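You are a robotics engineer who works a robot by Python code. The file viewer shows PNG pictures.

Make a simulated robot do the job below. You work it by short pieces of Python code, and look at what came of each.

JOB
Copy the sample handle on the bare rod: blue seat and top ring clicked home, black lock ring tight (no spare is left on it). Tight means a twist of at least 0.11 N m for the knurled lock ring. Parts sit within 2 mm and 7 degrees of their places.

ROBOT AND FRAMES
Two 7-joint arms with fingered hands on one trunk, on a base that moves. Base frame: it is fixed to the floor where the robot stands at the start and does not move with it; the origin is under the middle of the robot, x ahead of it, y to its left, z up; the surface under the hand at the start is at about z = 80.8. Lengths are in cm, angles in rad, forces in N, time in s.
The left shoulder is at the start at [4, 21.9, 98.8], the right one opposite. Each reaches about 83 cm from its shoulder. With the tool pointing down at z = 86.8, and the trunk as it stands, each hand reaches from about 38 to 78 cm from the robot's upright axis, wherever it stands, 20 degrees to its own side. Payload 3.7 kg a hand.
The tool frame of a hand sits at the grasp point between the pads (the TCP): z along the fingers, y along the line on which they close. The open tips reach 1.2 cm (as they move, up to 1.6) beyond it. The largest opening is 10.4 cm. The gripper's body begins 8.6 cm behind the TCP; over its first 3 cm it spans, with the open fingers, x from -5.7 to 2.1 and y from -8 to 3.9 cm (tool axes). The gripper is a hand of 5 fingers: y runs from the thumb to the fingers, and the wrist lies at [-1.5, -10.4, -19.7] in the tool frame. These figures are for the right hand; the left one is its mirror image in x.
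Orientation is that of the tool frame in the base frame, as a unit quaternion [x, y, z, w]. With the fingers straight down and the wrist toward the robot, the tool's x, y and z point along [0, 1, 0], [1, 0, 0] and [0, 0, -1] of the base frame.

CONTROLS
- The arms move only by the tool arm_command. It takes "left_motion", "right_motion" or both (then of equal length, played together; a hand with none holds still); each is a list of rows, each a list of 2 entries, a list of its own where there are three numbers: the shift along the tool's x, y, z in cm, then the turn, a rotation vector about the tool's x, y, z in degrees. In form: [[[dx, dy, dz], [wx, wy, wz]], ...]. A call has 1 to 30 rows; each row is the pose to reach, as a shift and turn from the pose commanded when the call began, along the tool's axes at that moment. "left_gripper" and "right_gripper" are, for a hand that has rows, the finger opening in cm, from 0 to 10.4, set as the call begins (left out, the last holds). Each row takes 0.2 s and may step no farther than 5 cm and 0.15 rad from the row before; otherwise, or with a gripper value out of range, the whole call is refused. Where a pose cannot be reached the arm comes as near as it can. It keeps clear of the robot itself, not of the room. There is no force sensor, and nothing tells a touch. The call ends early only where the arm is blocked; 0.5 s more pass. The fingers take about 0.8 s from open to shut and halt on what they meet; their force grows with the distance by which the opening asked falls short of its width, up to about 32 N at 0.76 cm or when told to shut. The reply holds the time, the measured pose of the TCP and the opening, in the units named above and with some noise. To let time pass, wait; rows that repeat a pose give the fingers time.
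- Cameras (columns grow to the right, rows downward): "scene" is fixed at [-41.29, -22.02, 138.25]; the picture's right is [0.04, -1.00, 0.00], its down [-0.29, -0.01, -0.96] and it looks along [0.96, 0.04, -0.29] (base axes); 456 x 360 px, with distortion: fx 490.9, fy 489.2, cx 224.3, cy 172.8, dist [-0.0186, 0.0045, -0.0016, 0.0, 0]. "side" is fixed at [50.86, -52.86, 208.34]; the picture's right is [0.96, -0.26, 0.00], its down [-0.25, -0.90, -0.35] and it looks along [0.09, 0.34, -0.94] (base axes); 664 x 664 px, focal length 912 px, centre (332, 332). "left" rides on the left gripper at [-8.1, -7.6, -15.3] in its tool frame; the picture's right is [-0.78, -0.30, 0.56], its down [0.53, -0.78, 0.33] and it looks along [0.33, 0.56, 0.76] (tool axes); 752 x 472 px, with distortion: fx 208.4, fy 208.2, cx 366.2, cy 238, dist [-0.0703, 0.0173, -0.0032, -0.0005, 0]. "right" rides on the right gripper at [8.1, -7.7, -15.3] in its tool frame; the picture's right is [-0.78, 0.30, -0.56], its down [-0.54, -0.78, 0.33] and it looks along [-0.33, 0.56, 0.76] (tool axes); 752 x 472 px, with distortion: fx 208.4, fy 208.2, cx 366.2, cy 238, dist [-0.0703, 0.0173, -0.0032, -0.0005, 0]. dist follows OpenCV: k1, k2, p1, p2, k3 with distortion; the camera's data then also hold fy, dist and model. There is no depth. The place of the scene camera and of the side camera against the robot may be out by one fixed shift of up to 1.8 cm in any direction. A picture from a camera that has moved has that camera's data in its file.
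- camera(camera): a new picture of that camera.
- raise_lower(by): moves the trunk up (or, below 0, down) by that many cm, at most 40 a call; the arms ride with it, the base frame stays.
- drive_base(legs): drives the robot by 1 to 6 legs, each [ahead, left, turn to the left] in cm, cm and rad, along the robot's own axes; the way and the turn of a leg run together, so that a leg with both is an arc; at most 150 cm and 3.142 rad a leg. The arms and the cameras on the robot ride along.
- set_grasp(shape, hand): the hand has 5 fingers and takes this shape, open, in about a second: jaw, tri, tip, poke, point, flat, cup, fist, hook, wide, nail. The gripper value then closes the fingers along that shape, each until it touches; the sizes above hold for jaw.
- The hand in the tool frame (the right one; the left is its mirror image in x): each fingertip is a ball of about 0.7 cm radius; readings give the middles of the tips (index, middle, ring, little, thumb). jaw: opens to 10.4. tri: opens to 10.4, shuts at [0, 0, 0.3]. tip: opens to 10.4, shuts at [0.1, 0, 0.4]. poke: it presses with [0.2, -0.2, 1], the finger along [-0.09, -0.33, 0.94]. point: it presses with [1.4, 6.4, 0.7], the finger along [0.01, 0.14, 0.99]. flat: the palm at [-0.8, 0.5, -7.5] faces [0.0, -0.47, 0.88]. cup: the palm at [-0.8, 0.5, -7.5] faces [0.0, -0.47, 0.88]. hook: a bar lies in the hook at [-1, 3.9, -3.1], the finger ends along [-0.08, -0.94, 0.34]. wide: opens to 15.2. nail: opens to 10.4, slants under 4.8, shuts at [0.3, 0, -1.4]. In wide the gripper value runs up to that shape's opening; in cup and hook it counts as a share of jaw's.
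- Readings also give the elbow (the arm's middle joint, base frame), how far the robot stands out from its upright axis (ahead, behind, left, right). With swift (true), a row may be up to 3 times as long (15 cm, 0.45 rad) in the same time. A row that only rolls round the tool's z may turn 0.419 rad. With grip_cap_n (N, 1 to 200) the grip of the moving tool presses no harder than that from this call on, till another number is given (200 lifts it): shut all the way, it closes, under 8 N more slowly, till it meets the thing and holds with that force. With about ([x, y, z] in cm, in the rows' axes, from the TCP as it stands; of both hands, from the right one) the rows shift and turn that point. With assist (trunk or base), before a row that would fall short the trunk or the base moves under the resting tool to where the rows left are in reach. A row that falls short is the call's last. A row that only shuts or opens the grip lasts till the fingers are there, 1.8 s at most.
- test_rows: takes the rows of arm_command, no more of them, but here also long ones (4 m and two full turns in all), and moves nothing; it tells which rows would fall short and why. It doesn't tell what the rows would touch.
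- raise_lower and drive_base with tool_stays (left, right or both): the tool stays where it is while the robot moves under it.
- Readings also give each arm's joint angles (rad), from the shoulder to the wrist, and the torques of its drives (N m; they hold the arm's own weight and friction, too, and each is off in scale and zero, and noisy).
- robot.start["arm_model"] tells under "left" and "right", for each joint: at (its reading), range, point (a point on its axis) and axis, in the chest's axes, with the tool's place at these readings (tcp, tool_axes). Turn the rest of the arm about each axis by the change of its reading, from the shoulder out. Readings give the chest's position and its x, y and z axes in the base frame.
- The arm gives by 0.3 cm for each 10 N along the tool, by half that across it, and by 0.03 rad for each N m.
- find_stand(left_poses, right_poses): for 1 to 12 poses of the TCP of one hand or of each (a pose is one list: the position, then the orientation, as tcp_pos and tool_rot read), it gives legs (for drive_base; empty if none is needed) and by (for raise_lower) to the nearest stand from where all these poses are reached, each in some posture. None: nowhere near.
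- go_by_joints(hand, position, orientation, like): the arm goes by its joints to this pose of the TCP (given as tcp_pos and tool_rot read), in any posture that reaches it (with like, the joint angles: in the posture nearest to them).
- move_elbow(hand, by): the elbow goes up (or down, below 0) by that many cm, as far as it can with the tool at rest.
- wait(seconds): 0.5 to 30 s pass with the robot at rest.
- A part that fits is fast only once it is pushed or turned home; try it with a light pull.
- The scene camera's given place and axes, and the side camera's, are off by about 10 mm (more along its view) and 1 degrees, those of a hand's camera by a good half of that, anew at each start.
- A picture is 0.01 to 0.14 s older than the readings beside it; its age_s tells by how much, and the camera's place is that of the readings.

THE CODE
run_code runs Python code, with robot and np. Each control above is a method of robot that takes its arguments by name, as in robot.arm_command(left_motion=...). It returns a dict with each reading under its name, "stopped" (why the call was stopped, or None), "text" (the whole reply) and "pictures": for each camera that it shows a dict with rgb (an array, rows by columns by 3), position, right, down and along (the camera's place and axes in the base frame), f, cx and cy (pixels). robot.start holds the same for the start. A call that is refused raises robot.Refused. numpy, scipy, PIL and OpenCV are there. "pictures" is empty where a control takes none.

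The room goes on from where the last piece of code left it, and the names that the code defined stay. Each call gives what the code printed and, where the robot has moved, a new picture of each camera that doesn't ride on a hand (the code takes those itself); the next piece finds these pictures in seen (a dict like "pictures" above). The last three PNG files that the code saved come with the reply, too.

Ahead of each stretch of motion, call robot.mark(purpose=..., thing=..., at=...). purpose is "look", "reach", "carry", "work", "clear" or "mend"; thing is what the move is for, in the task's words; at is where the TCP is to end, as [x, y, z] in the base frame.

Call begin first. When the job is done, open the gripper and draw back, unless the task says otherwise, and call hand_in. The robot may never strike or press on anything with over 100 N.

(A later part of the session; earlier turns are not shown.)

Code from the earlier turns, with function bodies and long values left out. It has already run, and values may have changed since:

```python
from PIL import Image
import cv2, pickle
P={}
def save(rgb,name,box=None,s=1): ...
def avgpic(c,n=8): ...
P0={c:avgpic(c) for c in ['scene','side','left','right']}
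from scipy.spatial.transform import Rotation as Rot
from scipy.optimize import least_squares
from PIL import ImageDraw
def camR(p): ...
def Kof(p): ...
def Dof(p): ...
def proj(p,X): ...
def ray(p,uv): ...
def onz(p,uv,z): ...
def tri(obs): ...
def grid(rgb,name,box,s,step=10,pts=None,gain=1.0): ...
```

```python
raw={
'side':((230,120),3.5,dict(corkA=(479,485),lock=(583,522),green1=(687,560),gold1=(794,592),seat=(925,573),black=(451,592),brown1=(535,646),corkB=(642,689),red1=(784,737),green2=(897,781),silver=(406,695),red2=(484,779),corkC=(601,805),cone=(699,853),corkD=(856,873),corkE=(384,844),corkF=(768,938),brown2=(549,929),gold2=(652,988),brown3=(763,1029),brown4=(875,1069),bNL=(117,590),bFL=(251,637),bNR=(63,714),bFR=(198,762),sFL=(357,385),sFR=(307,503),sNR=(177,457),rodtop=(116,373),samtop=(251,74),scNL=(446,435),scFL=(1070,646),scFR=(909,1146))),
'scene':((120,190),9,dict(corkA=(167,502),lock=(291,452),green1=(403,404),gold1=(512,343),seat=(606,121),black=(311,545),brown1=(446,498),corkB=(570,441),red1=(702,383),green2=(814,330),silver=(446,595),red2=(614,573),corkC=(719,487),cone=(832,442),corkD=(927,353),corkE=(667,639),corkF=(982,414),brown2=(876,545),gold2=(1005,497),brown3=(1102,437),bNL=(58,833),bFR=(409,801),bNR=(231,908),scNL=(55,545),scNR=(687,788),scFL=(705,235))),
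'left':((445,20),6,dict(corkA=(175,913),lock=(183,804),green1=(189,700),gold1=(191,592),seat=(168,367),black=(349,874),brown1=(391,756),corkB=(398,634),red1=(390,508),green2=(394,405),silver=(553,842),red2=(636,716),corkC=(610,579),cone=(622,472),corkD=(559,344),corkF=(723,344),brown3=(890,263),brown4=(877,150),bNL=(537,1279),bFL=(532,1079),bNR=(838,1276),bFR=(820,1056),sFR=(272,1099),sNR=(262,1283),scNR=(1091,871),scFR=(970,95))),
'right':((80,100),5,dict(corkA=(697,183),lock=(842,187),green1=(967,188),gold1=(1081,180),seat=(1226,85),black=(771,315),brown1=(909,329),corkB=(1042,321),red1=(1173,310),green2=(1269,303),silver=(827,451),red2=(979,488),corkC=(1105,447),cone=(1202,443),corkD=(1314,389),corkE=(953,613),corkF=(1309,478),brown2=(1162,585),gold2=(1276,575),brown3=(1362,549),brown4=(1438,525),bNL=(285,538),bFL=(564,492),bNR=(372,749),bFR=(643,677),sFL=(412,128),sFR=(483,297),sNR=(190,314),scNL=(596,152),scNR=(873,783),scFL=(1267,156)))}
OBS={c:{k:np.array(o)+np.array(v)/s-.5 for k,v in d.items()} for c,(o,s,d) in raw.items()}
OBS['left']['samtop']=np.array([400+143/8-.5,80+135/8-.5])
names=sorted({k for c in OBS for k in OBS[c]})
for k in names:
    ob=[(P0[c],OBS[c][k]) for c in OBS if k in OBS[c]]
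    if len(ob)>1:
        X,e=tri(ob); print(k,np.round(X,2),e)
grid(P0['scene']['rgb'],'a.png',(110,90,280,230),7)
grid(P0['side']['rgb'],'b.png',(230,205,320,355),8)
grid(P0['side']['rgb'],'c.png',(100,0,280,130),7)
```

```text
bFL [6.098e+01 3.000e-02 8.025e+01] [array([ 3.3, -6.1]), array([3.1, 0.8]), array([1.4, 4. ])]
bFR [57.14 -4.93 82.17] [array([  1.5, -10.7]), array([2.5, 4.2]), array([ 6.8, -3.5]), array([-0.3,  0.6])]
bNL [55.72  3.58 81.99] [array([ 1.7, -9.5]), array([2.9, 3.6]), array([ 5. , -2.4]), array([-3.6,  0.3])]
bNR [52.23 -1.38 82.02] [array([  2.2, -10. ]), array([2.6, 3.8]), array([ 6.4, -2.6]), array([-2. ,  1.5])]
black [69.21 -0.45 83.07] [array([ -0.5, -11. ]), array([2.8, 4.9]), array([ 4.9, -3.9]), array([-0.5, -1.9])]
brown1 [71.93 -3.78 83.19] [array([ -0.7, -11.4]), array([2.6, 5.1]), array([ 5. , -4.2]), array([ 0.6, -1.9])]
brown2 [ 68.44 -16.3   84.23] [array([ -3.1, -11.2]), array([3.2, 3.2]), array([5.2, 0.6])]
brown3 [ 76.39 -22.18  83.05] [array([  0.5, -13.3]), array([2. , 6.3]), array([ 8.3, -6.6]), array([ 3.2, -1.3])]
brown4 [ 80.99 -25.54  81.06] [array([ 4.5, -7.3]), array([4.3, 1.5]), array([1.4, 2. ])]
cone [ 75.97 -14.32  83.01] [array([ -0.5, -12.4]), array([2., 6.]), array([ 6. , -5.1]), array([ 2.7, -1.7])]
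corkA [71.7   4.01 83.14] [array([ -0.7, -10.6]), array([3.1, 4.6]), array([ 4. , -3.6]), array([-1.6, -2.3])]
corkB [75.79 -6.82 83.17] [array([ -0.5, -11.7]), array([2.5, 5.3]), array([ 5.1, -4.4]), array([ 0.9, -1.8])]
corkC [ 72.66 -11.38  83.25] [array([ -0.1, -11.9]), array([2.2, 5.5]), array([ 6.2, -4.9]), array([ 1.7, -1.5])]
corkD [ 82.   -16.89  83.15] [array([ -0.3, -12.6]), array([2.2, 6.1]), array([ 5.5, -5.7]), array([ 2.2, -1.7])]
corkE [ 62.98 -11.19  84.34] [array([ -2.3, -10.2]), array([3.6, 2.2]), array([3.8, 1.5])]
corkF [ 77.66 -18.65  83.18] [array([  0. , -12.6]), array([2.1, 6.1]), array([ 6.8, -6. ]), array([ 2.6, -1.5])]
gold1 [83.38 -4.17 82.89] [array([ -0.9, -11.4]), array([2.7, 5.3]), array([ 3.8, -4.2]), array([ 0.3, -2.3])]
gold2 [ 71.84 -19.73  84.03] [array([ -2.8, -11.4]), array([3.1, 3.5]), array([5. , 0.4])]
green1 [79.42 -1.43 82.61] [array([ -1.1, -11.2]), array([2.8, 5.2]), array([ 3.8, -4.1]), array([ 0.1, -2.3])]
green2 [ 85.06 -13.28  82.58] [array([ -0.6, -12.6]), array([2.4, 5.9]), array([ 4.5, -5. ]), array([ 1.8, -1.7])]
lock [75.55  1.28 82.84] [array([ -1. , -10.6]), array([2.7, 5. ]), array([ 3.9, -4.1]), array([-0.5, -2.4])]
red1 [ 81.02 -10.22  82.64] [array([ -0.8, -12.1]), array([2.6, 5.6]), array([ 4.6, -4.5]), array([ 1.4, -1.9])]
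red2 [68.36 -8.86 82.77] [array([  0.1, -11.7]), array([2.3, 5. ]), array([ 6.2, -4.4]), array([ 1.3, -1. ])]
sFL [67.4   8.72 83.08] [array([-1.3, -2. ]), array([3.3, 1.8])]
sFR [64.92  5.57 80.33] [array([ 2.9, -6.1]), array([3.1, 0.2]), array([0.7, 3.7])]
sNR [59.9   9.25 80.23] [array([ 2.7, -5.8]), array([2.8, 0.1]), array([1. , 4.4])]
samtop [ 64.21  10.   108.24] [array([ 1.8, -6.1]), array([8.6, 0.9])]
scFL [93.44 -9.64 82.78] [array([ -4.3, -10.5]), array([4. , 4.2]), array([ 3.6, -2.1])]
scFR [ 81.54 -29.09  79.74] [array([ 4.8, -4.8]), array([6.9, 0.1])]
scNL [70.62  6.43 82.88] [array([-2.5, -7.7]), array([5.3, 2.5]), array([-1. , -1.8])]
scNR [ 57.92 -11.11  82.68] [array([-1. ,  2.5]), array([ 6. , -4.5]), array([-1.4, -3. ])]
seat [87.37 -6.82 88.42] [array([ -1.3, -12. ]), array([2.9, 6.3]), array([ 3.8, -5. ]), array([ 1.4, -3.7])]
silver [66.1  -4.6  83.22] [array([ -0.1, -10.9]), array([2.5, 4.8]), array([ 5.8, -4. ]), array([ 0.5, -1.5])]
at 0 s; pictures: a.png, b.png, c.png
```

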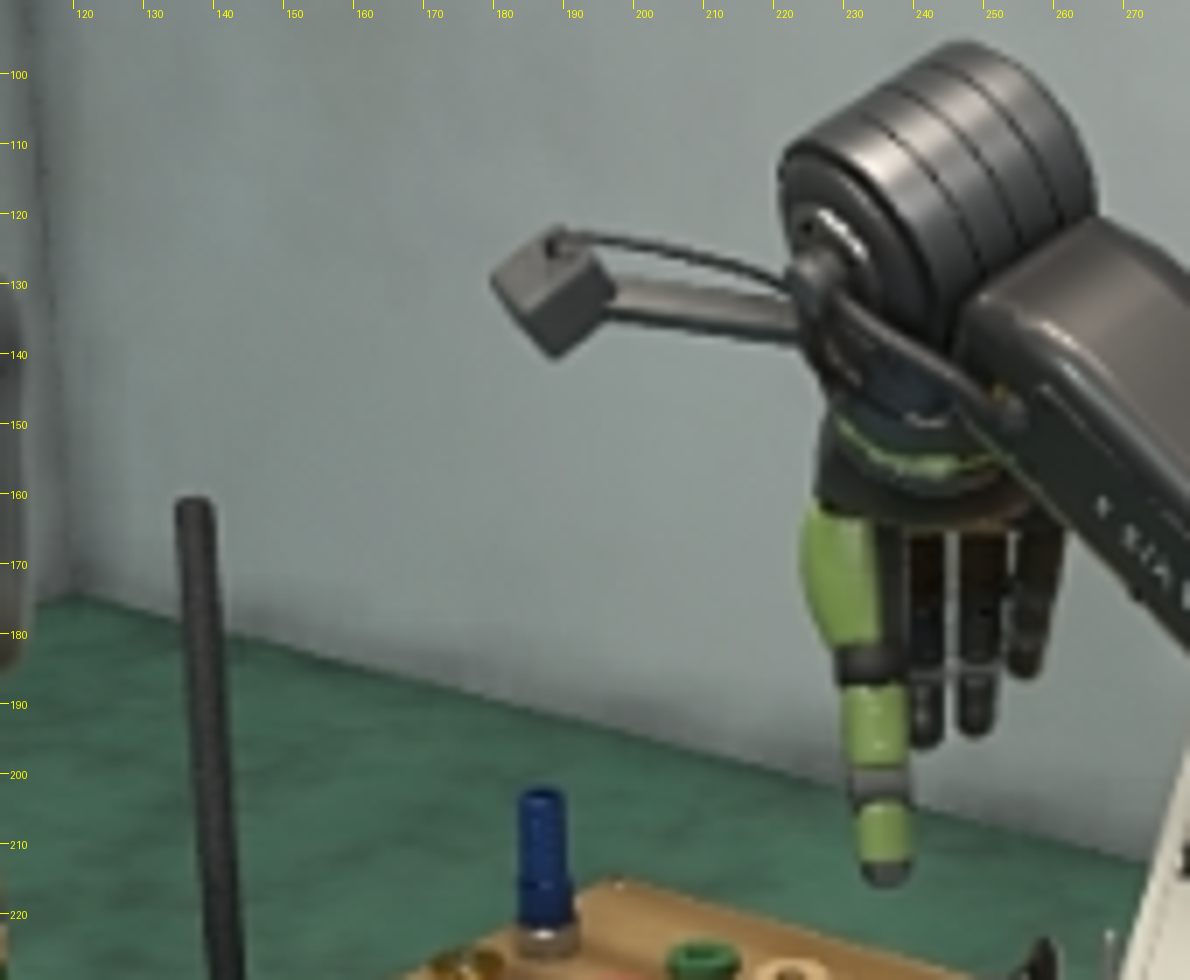

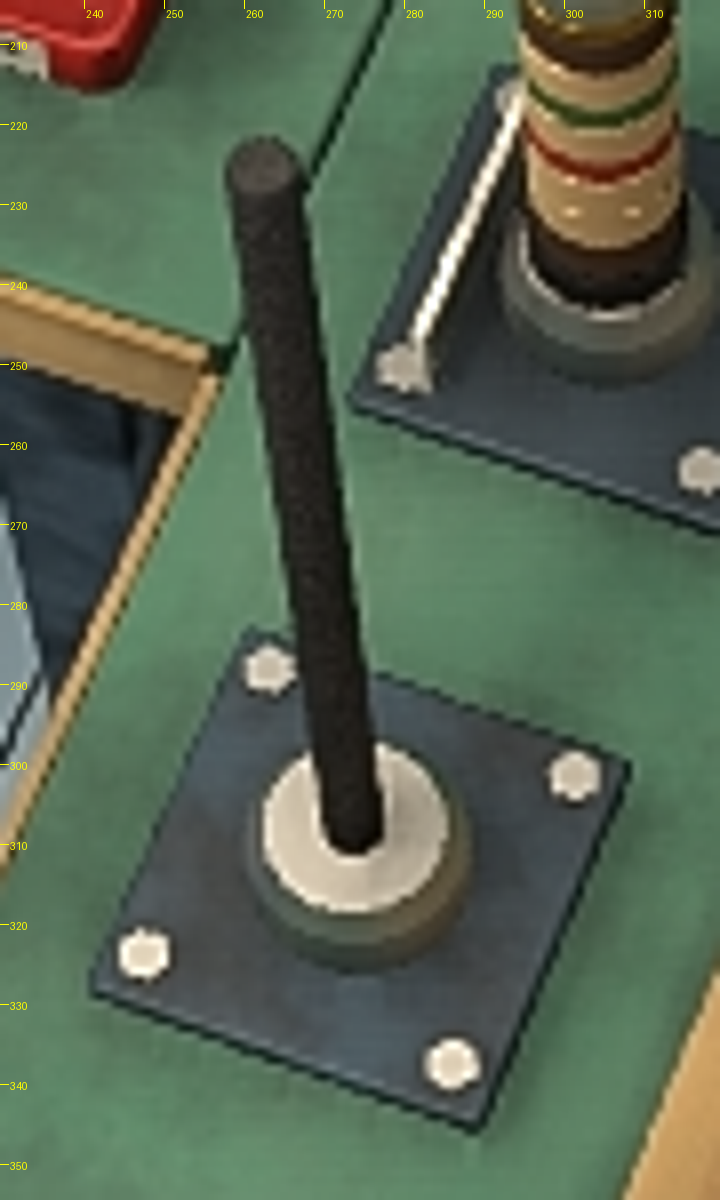

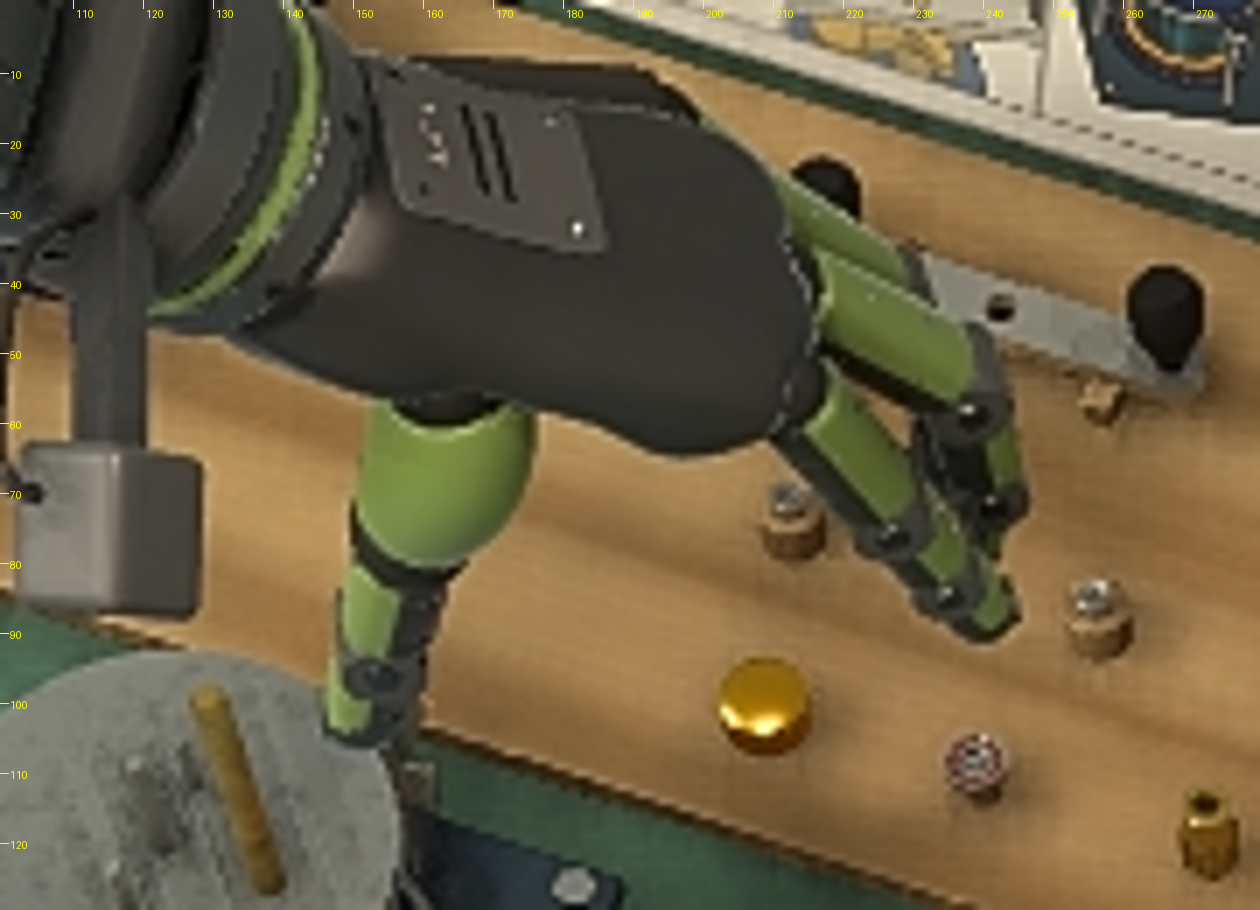

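```python
np.set_printoptions(suppress=True,precision=3,linewidth=170)
S0=robot.start
def tipsW(r,h):
    return np.array(r[h+'_tcp_pos'])+Rot.from_quat(r[h+'_tool_rot']).apply(np.array(r[h+'_fingertips']))
TR=tipsW(S0,'right'); TL=tipsW(S0,'left')
OBS['scene']['rodtop']=np.array([137.2,161.1])
OBS['side']['rodtop']=np.array([230+263/8-.5,205+168/8-.5])
OBS['side']['rodbase']=np.array([230+355/8-.5,205+826/8-.5])
OBS['right']['rodbase']=np.array([80+459/5-.5,100+584/5-.5])
OBS['left']['rodbase']=np.array([445+687/6-.5,20+1141/6-.5])
for k,v in dict(bNL=(270,669),bFL=(574,776),bNR=(143,954),bFR=(452,1063)).items(): OBS['side'][k]=np.array([230,205])+np.array(v)/8-.5
VIEWS=[(c,P0[c],OBS[c],0.4) for c in OBS]
KNOWN=[('scene',P0['scene'],TR[4],(236.1,212.6),.7),('scene',P0['scene'],TR[1],(241.8,193.8),.7),('scene',P0['scene'],TR[2],(248.9,192.1),.7),('scene',P0['scene'],TR[3],(255.8,183.8),.7),
('side',P0['side'],TL[4],(150.6,101.5),1.2),('side',P0['side'],TL[0],(240.2,86.6),1.2),
('right',P0['right'],TR[4],(339.5,345.5),1.5),('left',P0['left'],TL[4],(385.5,345.5),1.5)]
CAMS=['scene','side','left','right']
def corr(p,c6):
    q=dict(p); R=camR(p)
    q['position']=np.array(p['position'])+c6[:3]@R
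    R2=Rot.from_rotvec(c6[3:]).as_matrix()@R
    u,_,vt=np.linalg.svd(R2); R2=u@vt
    q['right'],q['down'],q['along']=R2
    return q
def BA(VIEWS,KNOWN,extra=None,C0=None):
    names=sorted({k for v in VIEWS for k in v[2] if sum(k in w[2] for w in VIEWS)>1})
    X0=np.array([tri([(v[1],v[2][k]) for v in VIEWS if k in v[2]])[0] for k in names])
    idx={k:i for i,k in enumerate(names)}
    def res(x):
        C=dict(zip(CAMS,x[:24].reshape(4,6))); X=x[24:].reshape(-1,3); r=[]
        for c,p,o,s in VIEWS:
            ks=[k for k in o if k in idx]
            r.append(((proj(corr(p,C[c]),X[[idx[k] for k in ks]])-np.array([o[k] for k in ks]))/s).ravel())
        for c,p,Xk,uv,s in KNOWN: r.append((proj(corr(p,C[c]),Xk)[0]-uv)/s)
        for c in CAMS:
            sp,sr=(1.0,.012) if c in('scene','side') else (.45,.008)
            r.append(C[c][:3]/sp); r.append(C[c][3:]/sr)
        if extra: r.append(np.array(extra({k:X[i] for k,i in idx.items()})))
        return np.concatenate(r)
    s=least_squares(res,np.r_[np.zeros(24),X0.ravel()],loss='soft_l1',f_scale=2)
    cov=np.linalg.inv(s.jac.T@s.jac); sd=np.sqrt(np.diag(cov))
    C=dict(zip(CAMS,s.x[:24].reshape(4,6))); X=dict(zip(names,s.x[24:].reshape(-1,3)))
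    return C,X,dict(zip(names,sd[24:].reshape(-1,3))),s
def extra(X):
    r=[]
    for g in (['corkA','corkB','corkC','corkD','corkE','corkF'],['bNL','bFL','bNR','bFR','sFR','sNR','sFL'],['scNL','scNR','scFL','scFR']):
        z=np.array([X[k][2] for k in g]); r+=list((z-z.mean())/.05)
    r+=list((X['rodtop'][:2]-X['rodbase'][:2])/.05)
    return r
C,X,SD,s=BA(VIEWS,KNOWN,extra)
print(s.cost,len(s.fun),np.abs(s.fun).max())
for c in C: print(c,C[c][:3],np.degrees(C[c][3:]))
for k in X: print(k,X[k],SD[k])
for c,p,Xk,uv,sg in KNOWN: print(c,proj(corr(p,C[c]),Xk)[0]-uv)
```

```text
24.29511453423266 301 1.496772853957964
scene [-0.025  1.007  1.131] [ 0.693 -0.242 -0.812]
side [-0.025 -0.846  1.21 ] [-0.374 -0.269  0.625]
left [0.391 0.189 0.217] [-0.498  0.434 -0.146]
right [ 0.215 -0.215 -0.214] [-0.237  0.134  0.575]
bFL [61.266  0.576 80.706] [0.115 0.085 0.185]
bFR [57.676 -4.462 80.719] [0.111 0.079 0.181]
bNL [56.212  4.146 80.693] [0.102 0.087 0.184]
bNR [52.633 -0.881 80.697] [0.099 0.08  0.181]
black [70.     0.095 81.638] [0.141 0.094 0.196]
brown1 [72.767 -3.284 81.772] [0.152 0.095 0.194]
brown2 [ 69.858 -15.61   81.808] [0.162 0.097 0.195]
brown3 [ 77.16  -21.905  81.746] [0.187 0.11  0.185]
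brown4 [ 81.056 -24.671  81.804] [0.204 0.122 0.195]
cone [ 76.823 -13.971  81.645] [0.176 0.101 0.19 ]
corkA [72.498  4.603 81.831] [0.143 0.105 0.184]
corkB [76.641 -6.365 81.839] [0.165 0.099 0.183]
corkC [ 73.47  -10.986  81.856] [0.16  0.094 0.181]
corkD [ 82.868 -16.541  81.855] [0.198 0.113 0.183]
corkE [ 64.239 -10.336  81.854] [0.134 0.086 0.18 ]
corkF [ 78.475 -18.325  81.858] [0.186 0.107 0.181]
gold1 [84.299 -3.673 81.629] [0.191 0.116 0.206]
gold2 [ 73.268 -19.127  81.758] [0.177 0.105 0.196]
green1 [80.348 -0.901 81.271] [0.176 0.111 0.205]
green2 [ 85.961 -12.896  81.31 ] [0.205 0.117 0.202]
lock [76.439  1.861 81.476] [0.161 0.107 0.204]
red1 [81.922 -9.817 81.333] [0.188 0.108 0.199]
red2 [69.115 -8.434 81.351] [0.145 0.088 0.187]
rodbase [56.899 -0.139 82.639] [0.099 0.078 0.194]
rodtop [ 56.896  -0.137 108.775] [0.1   0.082 0.127]
sFL [68.754 11.105 80.699] [0.136 0.121 0.187]
sFR [65.186  6.096 80.71 ] [0.124 0.098 0.185]
sNR [60.15   9.718 80.694] [0.11  0.102 0.186]
samtop [ 64.395  10.456 108.478] [0.114 0.122 0.155]
scFL [95.307 -8.666 80.598] [0.235 0.141 0.198]
scFR [ 81.67  -27.837  80.594] [0.212 0.131 0.193]
scNL [71.977  7.801 80.623] [0.145 0.119 0.196]
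scNR [ 58.429 -11.347  80.613] [0.12  0.083 0.188]
seat [88.244 -6.398 87.315] [0.201 0.121 0.187]
silver [66.824 -4.121 81.788] [0.135 0.086 0.188]
scene [-0.091  0.008]
scene [-0.414 -0.013]
scene [ 0.371 -0.43 ]
scene [0.211 0.073]
side [ 0.527 -0.695]
side [-0.963 -0.298]
right [-1.034 -0.72 ]
left [ 2.241 -0.389]
at 0 s; pictures: none, as the robot has not moved
```

```python
from scipy.ndimage import map_coordinates
PC={c:corr(P0[c],C[c]) for c in CAMS}
def samp(p,Xs):
    uv=proj(p,Xs.reshape(-1,3)); im=np.asarray(p['rgb'],float)
    return np.stack([map_coordinates(im[...,i],[uv[:,1],uv[:,0]],order=3,mode='nearest') for i in range(3)],1).reshape(Xs.shape[:-1]+(3,))
def unroll(p,c,R,z0,z1,ppc=45,w=2.2):
    d=p['position'][:2]-c[:2]; d/=np.linalg.norm(d); t=np.array([-d[1],d[0]])
    zs=np.arange(z1,z0,-1/ppc); xs=np.arange(-w,w,1/ppc)
    dep=np.sqrt(np.clip(R*R-xs**2,0,None))
    xy=c[:2]+xs[:,None]*t+dep[:,None]*d
    Xs=np.concatenate([np.broadcast_to(xy,(len(zs),)+xy.shape),np.broadcast_to(zs[:,None,None],(len(zs),len(xs),1))],2)
    return samp(p,Xs)
def ruler(ims,z0,z1,ppc,name):
    im=Image.fromarray(np.clip(np.concatenate(ims,1),0,255).astype(np.uint8)); d=ImageDraw.Draw(im)
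    for z in range(int(z0)+1,int(z1)+1):
        Y=(z1-z)*ppc
        x=0
        for a in ims:
            d.line([(x,Y),(x+22,Y)],fill='yellow'); d.text((x+2,Y-11),str(z),fill='yellow'); x+=a.shape[1]
    im.save(name)
sc=X['samtop'].copy()
ruler([unroll(PC[c],sc,1.5,81,110,48) for c in ['scene','side','left']]+[unroll(PC[c],X['rodtop'],.58,81,110,48) for c in ['scene','side']],81,110,48,'a.png')
# top views of parts
def topview(p,c,z,w=2.2,ppc=35):
    xs=np.arange(-w,w,1/ppc); gx,gy=np.meshgrid(xs,-xs)
    return samp(p,np.stack([c[0]+gx,c[1]+gy,np.full_like(gx,z)],2))
parts=['black','brown1','brown2','brown3','brown4','corkA','corkB','corkC','corkD','corkE','corkF','red1','red2','green1','green2','gold1','gold2','silver','lock','cone','seat']
rows=[np.concatenate([topview(PC[c],X[k],X[k][2]) for k in parts[i:i+7]],1) for i in (0,7,14) for c in ('side','right')]
Image.fromarray(np.clip(np.concatenate(rows,0),0,255).astype(np.uint8)).save('b.png')
ruler([unroll(PC[c],X['seat'],1.1,79,89,80) for c in CAMS],79,89,80,'c.png')
```

```text
at 0 s; pictures: a.png, b.png, c.png
```

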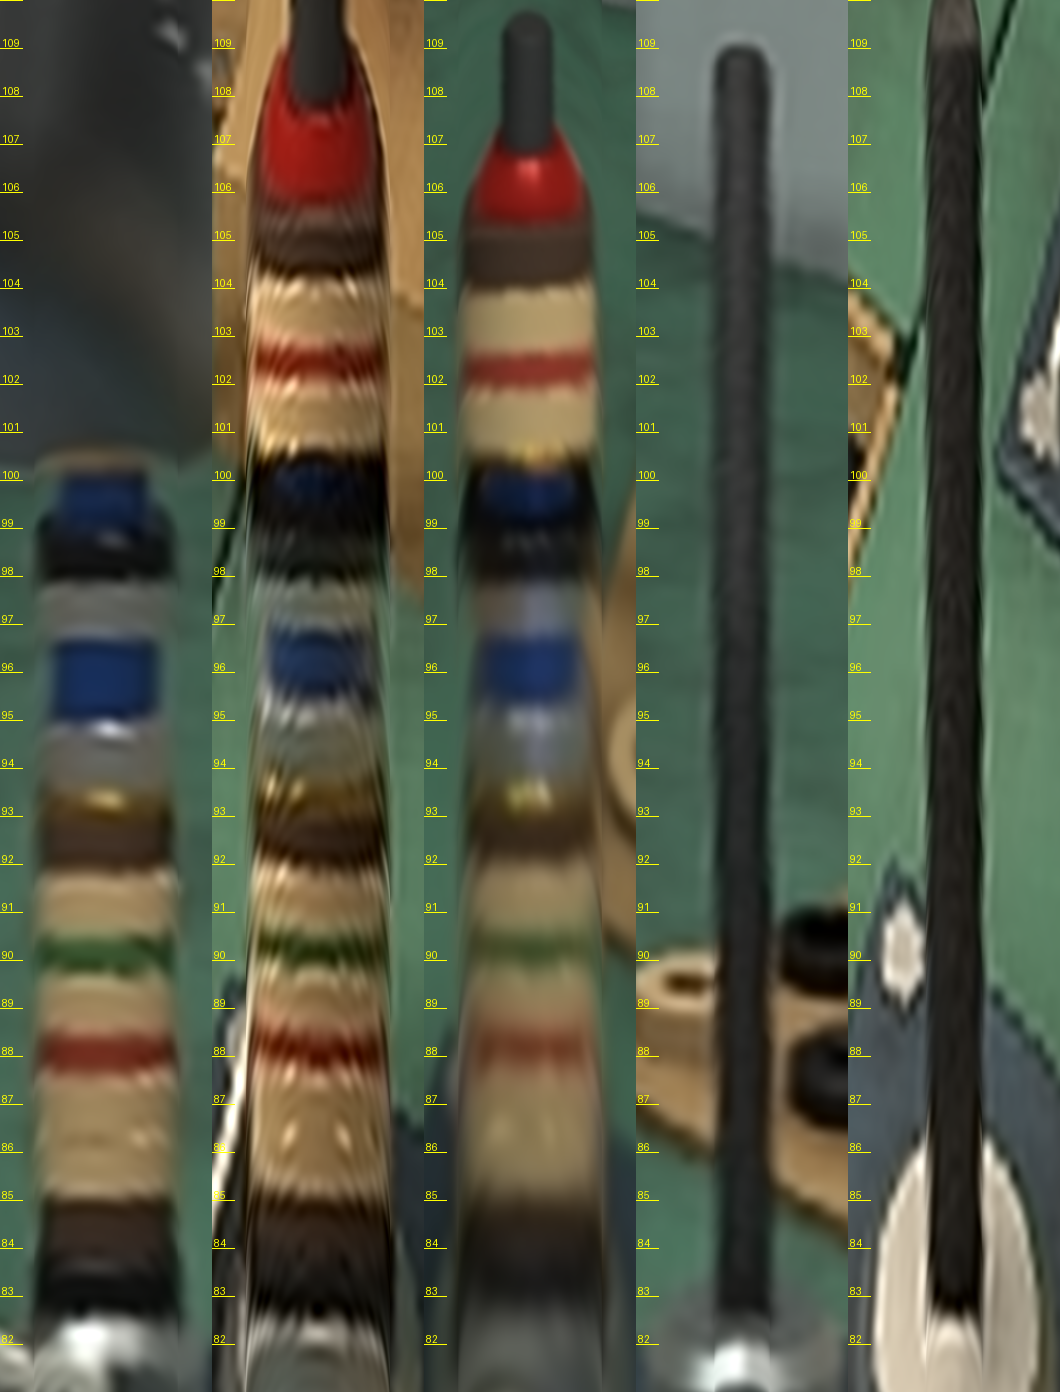

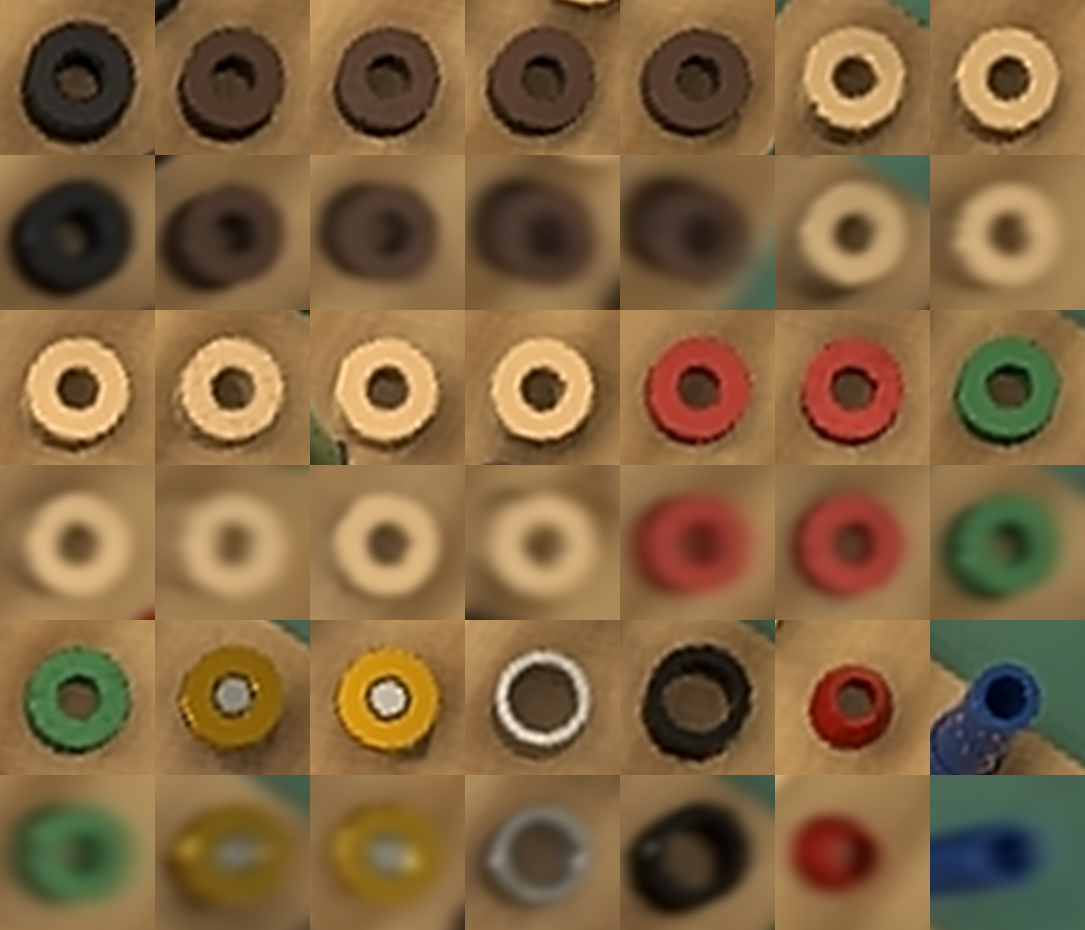

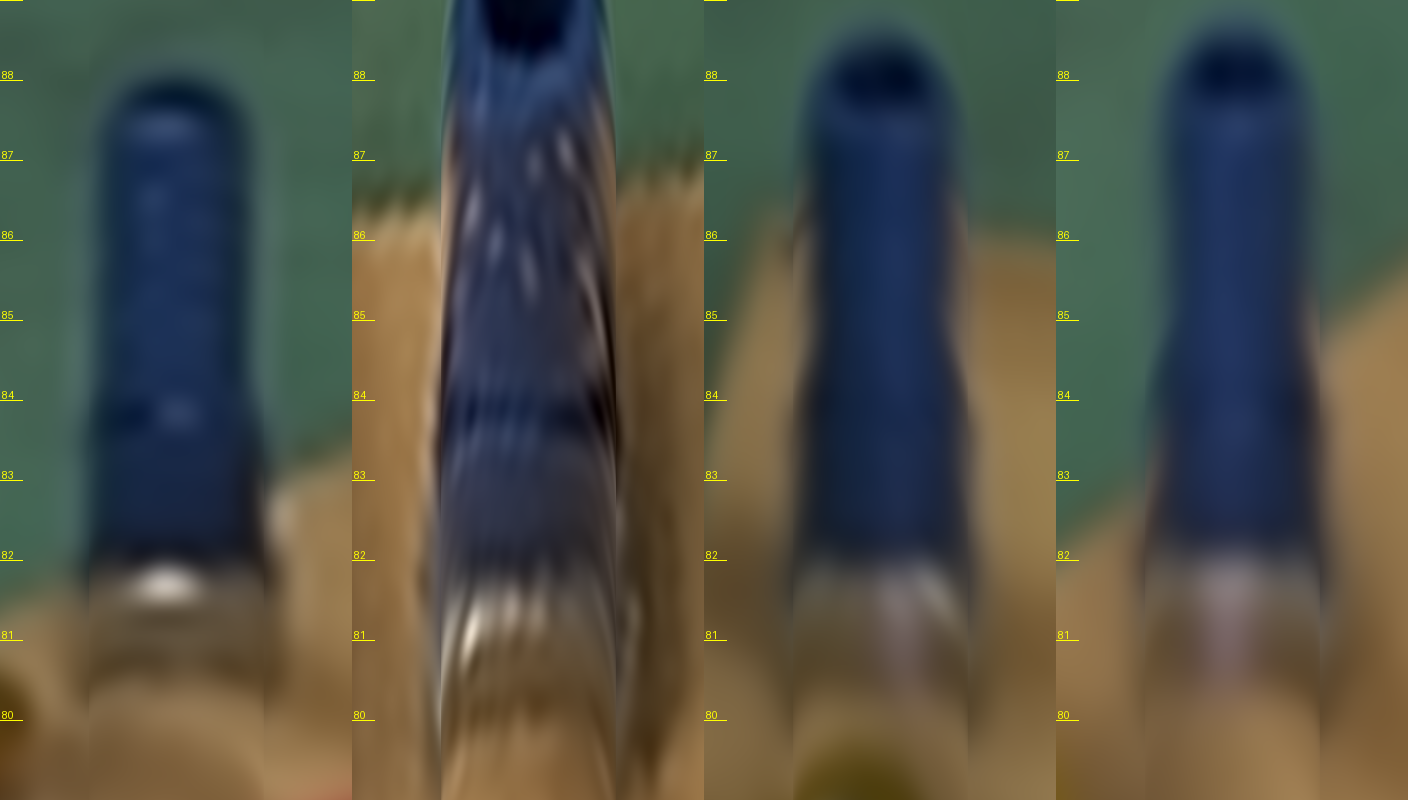

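```python
AM=S0['arm_model']
def fk(h,q):
    m=AM[h]; R=np.eye(3); t=np.zeros(3); pts=[]; axs=[]
    for i in range(7):
        a=np.array(m['axis'][i]); a=a/np.linalg.norm(a); p=np.array(m['point'][i])
        pts.append(R@p+t); axs.append(R@a)
        Ri=cv2.Rodrigues(a*(q[i]-m['at'][i]))[0]
        t=R@(p-Ri@p)+t; R=R@Ri
    return R@np.array(m['tcp'])+t, R@np.array(m['tool_axes']).T, np.array(pts),np.array(axs)
def ik(h,pos,R,q0,chest,yaw=0,it=60,null=0.3):
    Rc=Rot.from_euler('z',yaw).as_matrix()
    pc=Rc.T@(np.array(pos)-chest); Rt=Rc.T@R
    q=np.array(q0,float); rg=np.array(AM[h]['range']); lo=rg[:,0]+.03; hi=rg[:,1]-.03; mid=(lo+hi)/2; half=(hi-lo)/2
    for k in range(it):
        p,Rr,pts,axs=fk(h,q)
        e=np.r_[(pc-p)/30,cv2.Rodrigues(Rt@Rr.T)[0].ravel()]
        J=np.r_[np.cross(axs,p-pts).T/30,axs.T]
        Jp=J.T@np.linalg.inv(J@J.T+1e-3*np.eye(6))
        g=-((q-mid)/half)**5*null*(k<it-12)
        dq=Jp@e+(np.eye(7)-Jp@J)@g
        dq*=min(1,.25/ (np.abs(dq).max()+1e-9))
        q=np.clip(q+dq,lo,hi)
    p,Rr,pts,axs=fk(h,q)
    err=np.linalg.norm(pc-p)+30*np.linalg.norm(cv2.Rodrigues(Rt@Rr.T)[0])
    return q,err,np.minimum(q-rg[:,0],rg[:,1]-q).min(),Rc@pts[3]+chest
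RD=np.array([[0,1,0],[1,0,0],[0,0,-1.]]).T
def ori(yaw,tilt,pitch=0):
    # tilt>0: world up leans to the tool's +x (index side)
    return Rot.from_euler('z',yaw,degrees=True).as_matrix()@Rot.from_euler('y',-pitch,degrees=True).as_matrix()@RD@Rot.from_euler('y',tilt,degrees=True).as_matrix()
print(ori(0,28).T@[0,0,1],ori(0,28)[:,2])
qR=np.array(S0['right_joint angles'])
ROD=X['rodtop'].copy()
for dx in (0,8,14):
  for dz in (0,8):
    ch=np.array([.23+dx,.04,98.68+dz])
    print('dx',dx,'dz',dz)
    for nm,pos in (('seat',[88.2,-6.4,86]),('gold1',[84.3,-3.7,81.5]),('corkA',[72.5,4.6,81.3]),('rodhi',[56.9,0,111]),('rodlo',[56.9,0,84])):
        o=[]
        for yaw in (-20,0,20,40,60):
            q,e,mg,el=ik('right',pos,ori(yaw,28),qR,ch); o.append('%5.2f'%mg if e<.1 else '  -  ')
        print('  ',nm,o)
print('base front',onz(PC['side'],[[140,470],[130,430],[95,385]],20), 'table edge',onz(PC['side'],[[255,250],[200,390],[150,600],[0,168]],80))
```

```text
[ 0.469  0.    -0.883] [ 0.     0.469 -0.883]
dx 0 dz 0
   seat ['  -  ', '  -  ', '  -  ', '  -  ', '  -  ']
   gold1 ['  -  ', '  -  ', '  -  ', '  -  ', '  -  ']
   corkA [' 0.39', ' 0.37', '  -  ', '  -  ', '  -  ']
   rodhi [' 0.63', ' 0.71', ' 0.48', '  -  ', '  -  ']
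   rodlo [' 0.67', ' 0.83', ' 0.65', ' 0.04', '  -  ']
dx 0 dz 8
   seat ['  -  ', '  -  ', '  -  ', '  -  ', '  -  ']
   gold1 ['  -  ', '  -  ', '  -  ', '  -  ', '  -  ']
   corkA [' 0.35', ' 0.30', '  -  ', '  -  ', '  -  ']
   rodhi [' 0.71', ' 0.82', ' 0.57', ' 0.07', '  -  ']
   rodlo [' 0.47', ' 0.65', ' 0.65', '  -  ', '  -  ']
dx 8 dz 0
   seat ['  -  ', '  -  ', '  -  ', '  -  ', '  -  ']
   gold1 [' 0.45', '  -  ', '  -  ', '  -  ', '  -  ']
   corkA [' 0.60', ' 0.67', ' 0.36', '  -  ', '  -  ']
   rodhi [' 0.56', ' 0.67', ' 0.67', ' 0.32', '  -  ']
   rodlo [' 0.46', ' 0.51', ' 0.65', ' 0.31', '  -  ']
dx 8 dz 8
   seat ['  -  ', '  -  ', '  -  ', '  -  ', '  -  ']
   gold1 [' 0.36', '  -  ', '  -  ', '  -  ', '  -  ']
   corkA [' 0.57', ' 0.65', ' 0.29', '  -  ', '  -  ']
   rodhi [' 0.63', ' 0.75', ' 0.80', ' 0.36', '  -  ']
   rodlo [' 0.40', ' 0.48', ' 0.67', ' 0.25', '  -  ']
dx 14 dz 0
   seat [' 0.63', ' 0.31', '  -  ', '  -  ', '  -  ']
   gold1 [' 0.70', ' 0.67', '  -  ', '  -  ', '  -  ']
   corkA [' 0.65', ' 0.78', ' 0.67', '  -  ', '  -  ']
   rodhi [' 0.50', ' 0.63', ' 0.67', ' 0.51', ' 0.14']
   rodlo [' 0.26', ' 0.29', ' 0.41', ' 0.51', '  -  ']
dx 14 dz 8
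   seat [' 0.63', ' 0.28', '  -  ', '  -  ', '  -  ']
   gold1 [' 0.68', ' 0.64', '  -  ', '  -  ', '  -  ']
   corkA [' 0.46', ' 0.61', ' 0.66', '  -  ', '  -  ']
   rodhi [' 0.52', ' 0.54', ' 0.65', ' 0.55', ' 0.16']
   rodlo [' 0.28', ' 0.31', ' 0.43', ' 0.47', '  -  ']
base front [[24.463 -2.729 20.   ]
 [23.989  6.217 20.   ]
 [18.515 17.914 20.   ]] table edge [[ 56.49   11.045  80.   ]
 [ 43.615  -8.975  80.   ]
 [ 31.067 -36.145  80.   ]
 [ 20.329  35.451  80.   ]]
at 0 s; pictures: none, as the robot has not moved
```

```python
grid(P0['scene']['rgb'],'a.png',(220,190,400,360),7)
grid(P0['right']['rgb'],'b.png',(240,200,500,472),5,gain=1.4)
grid(P0['side']['rgb'],'c.png',(120,400,460,664),4,step=20,gain=1.2)
```

```text
at 0 s; pictures: a.png, b.png, c.png
```

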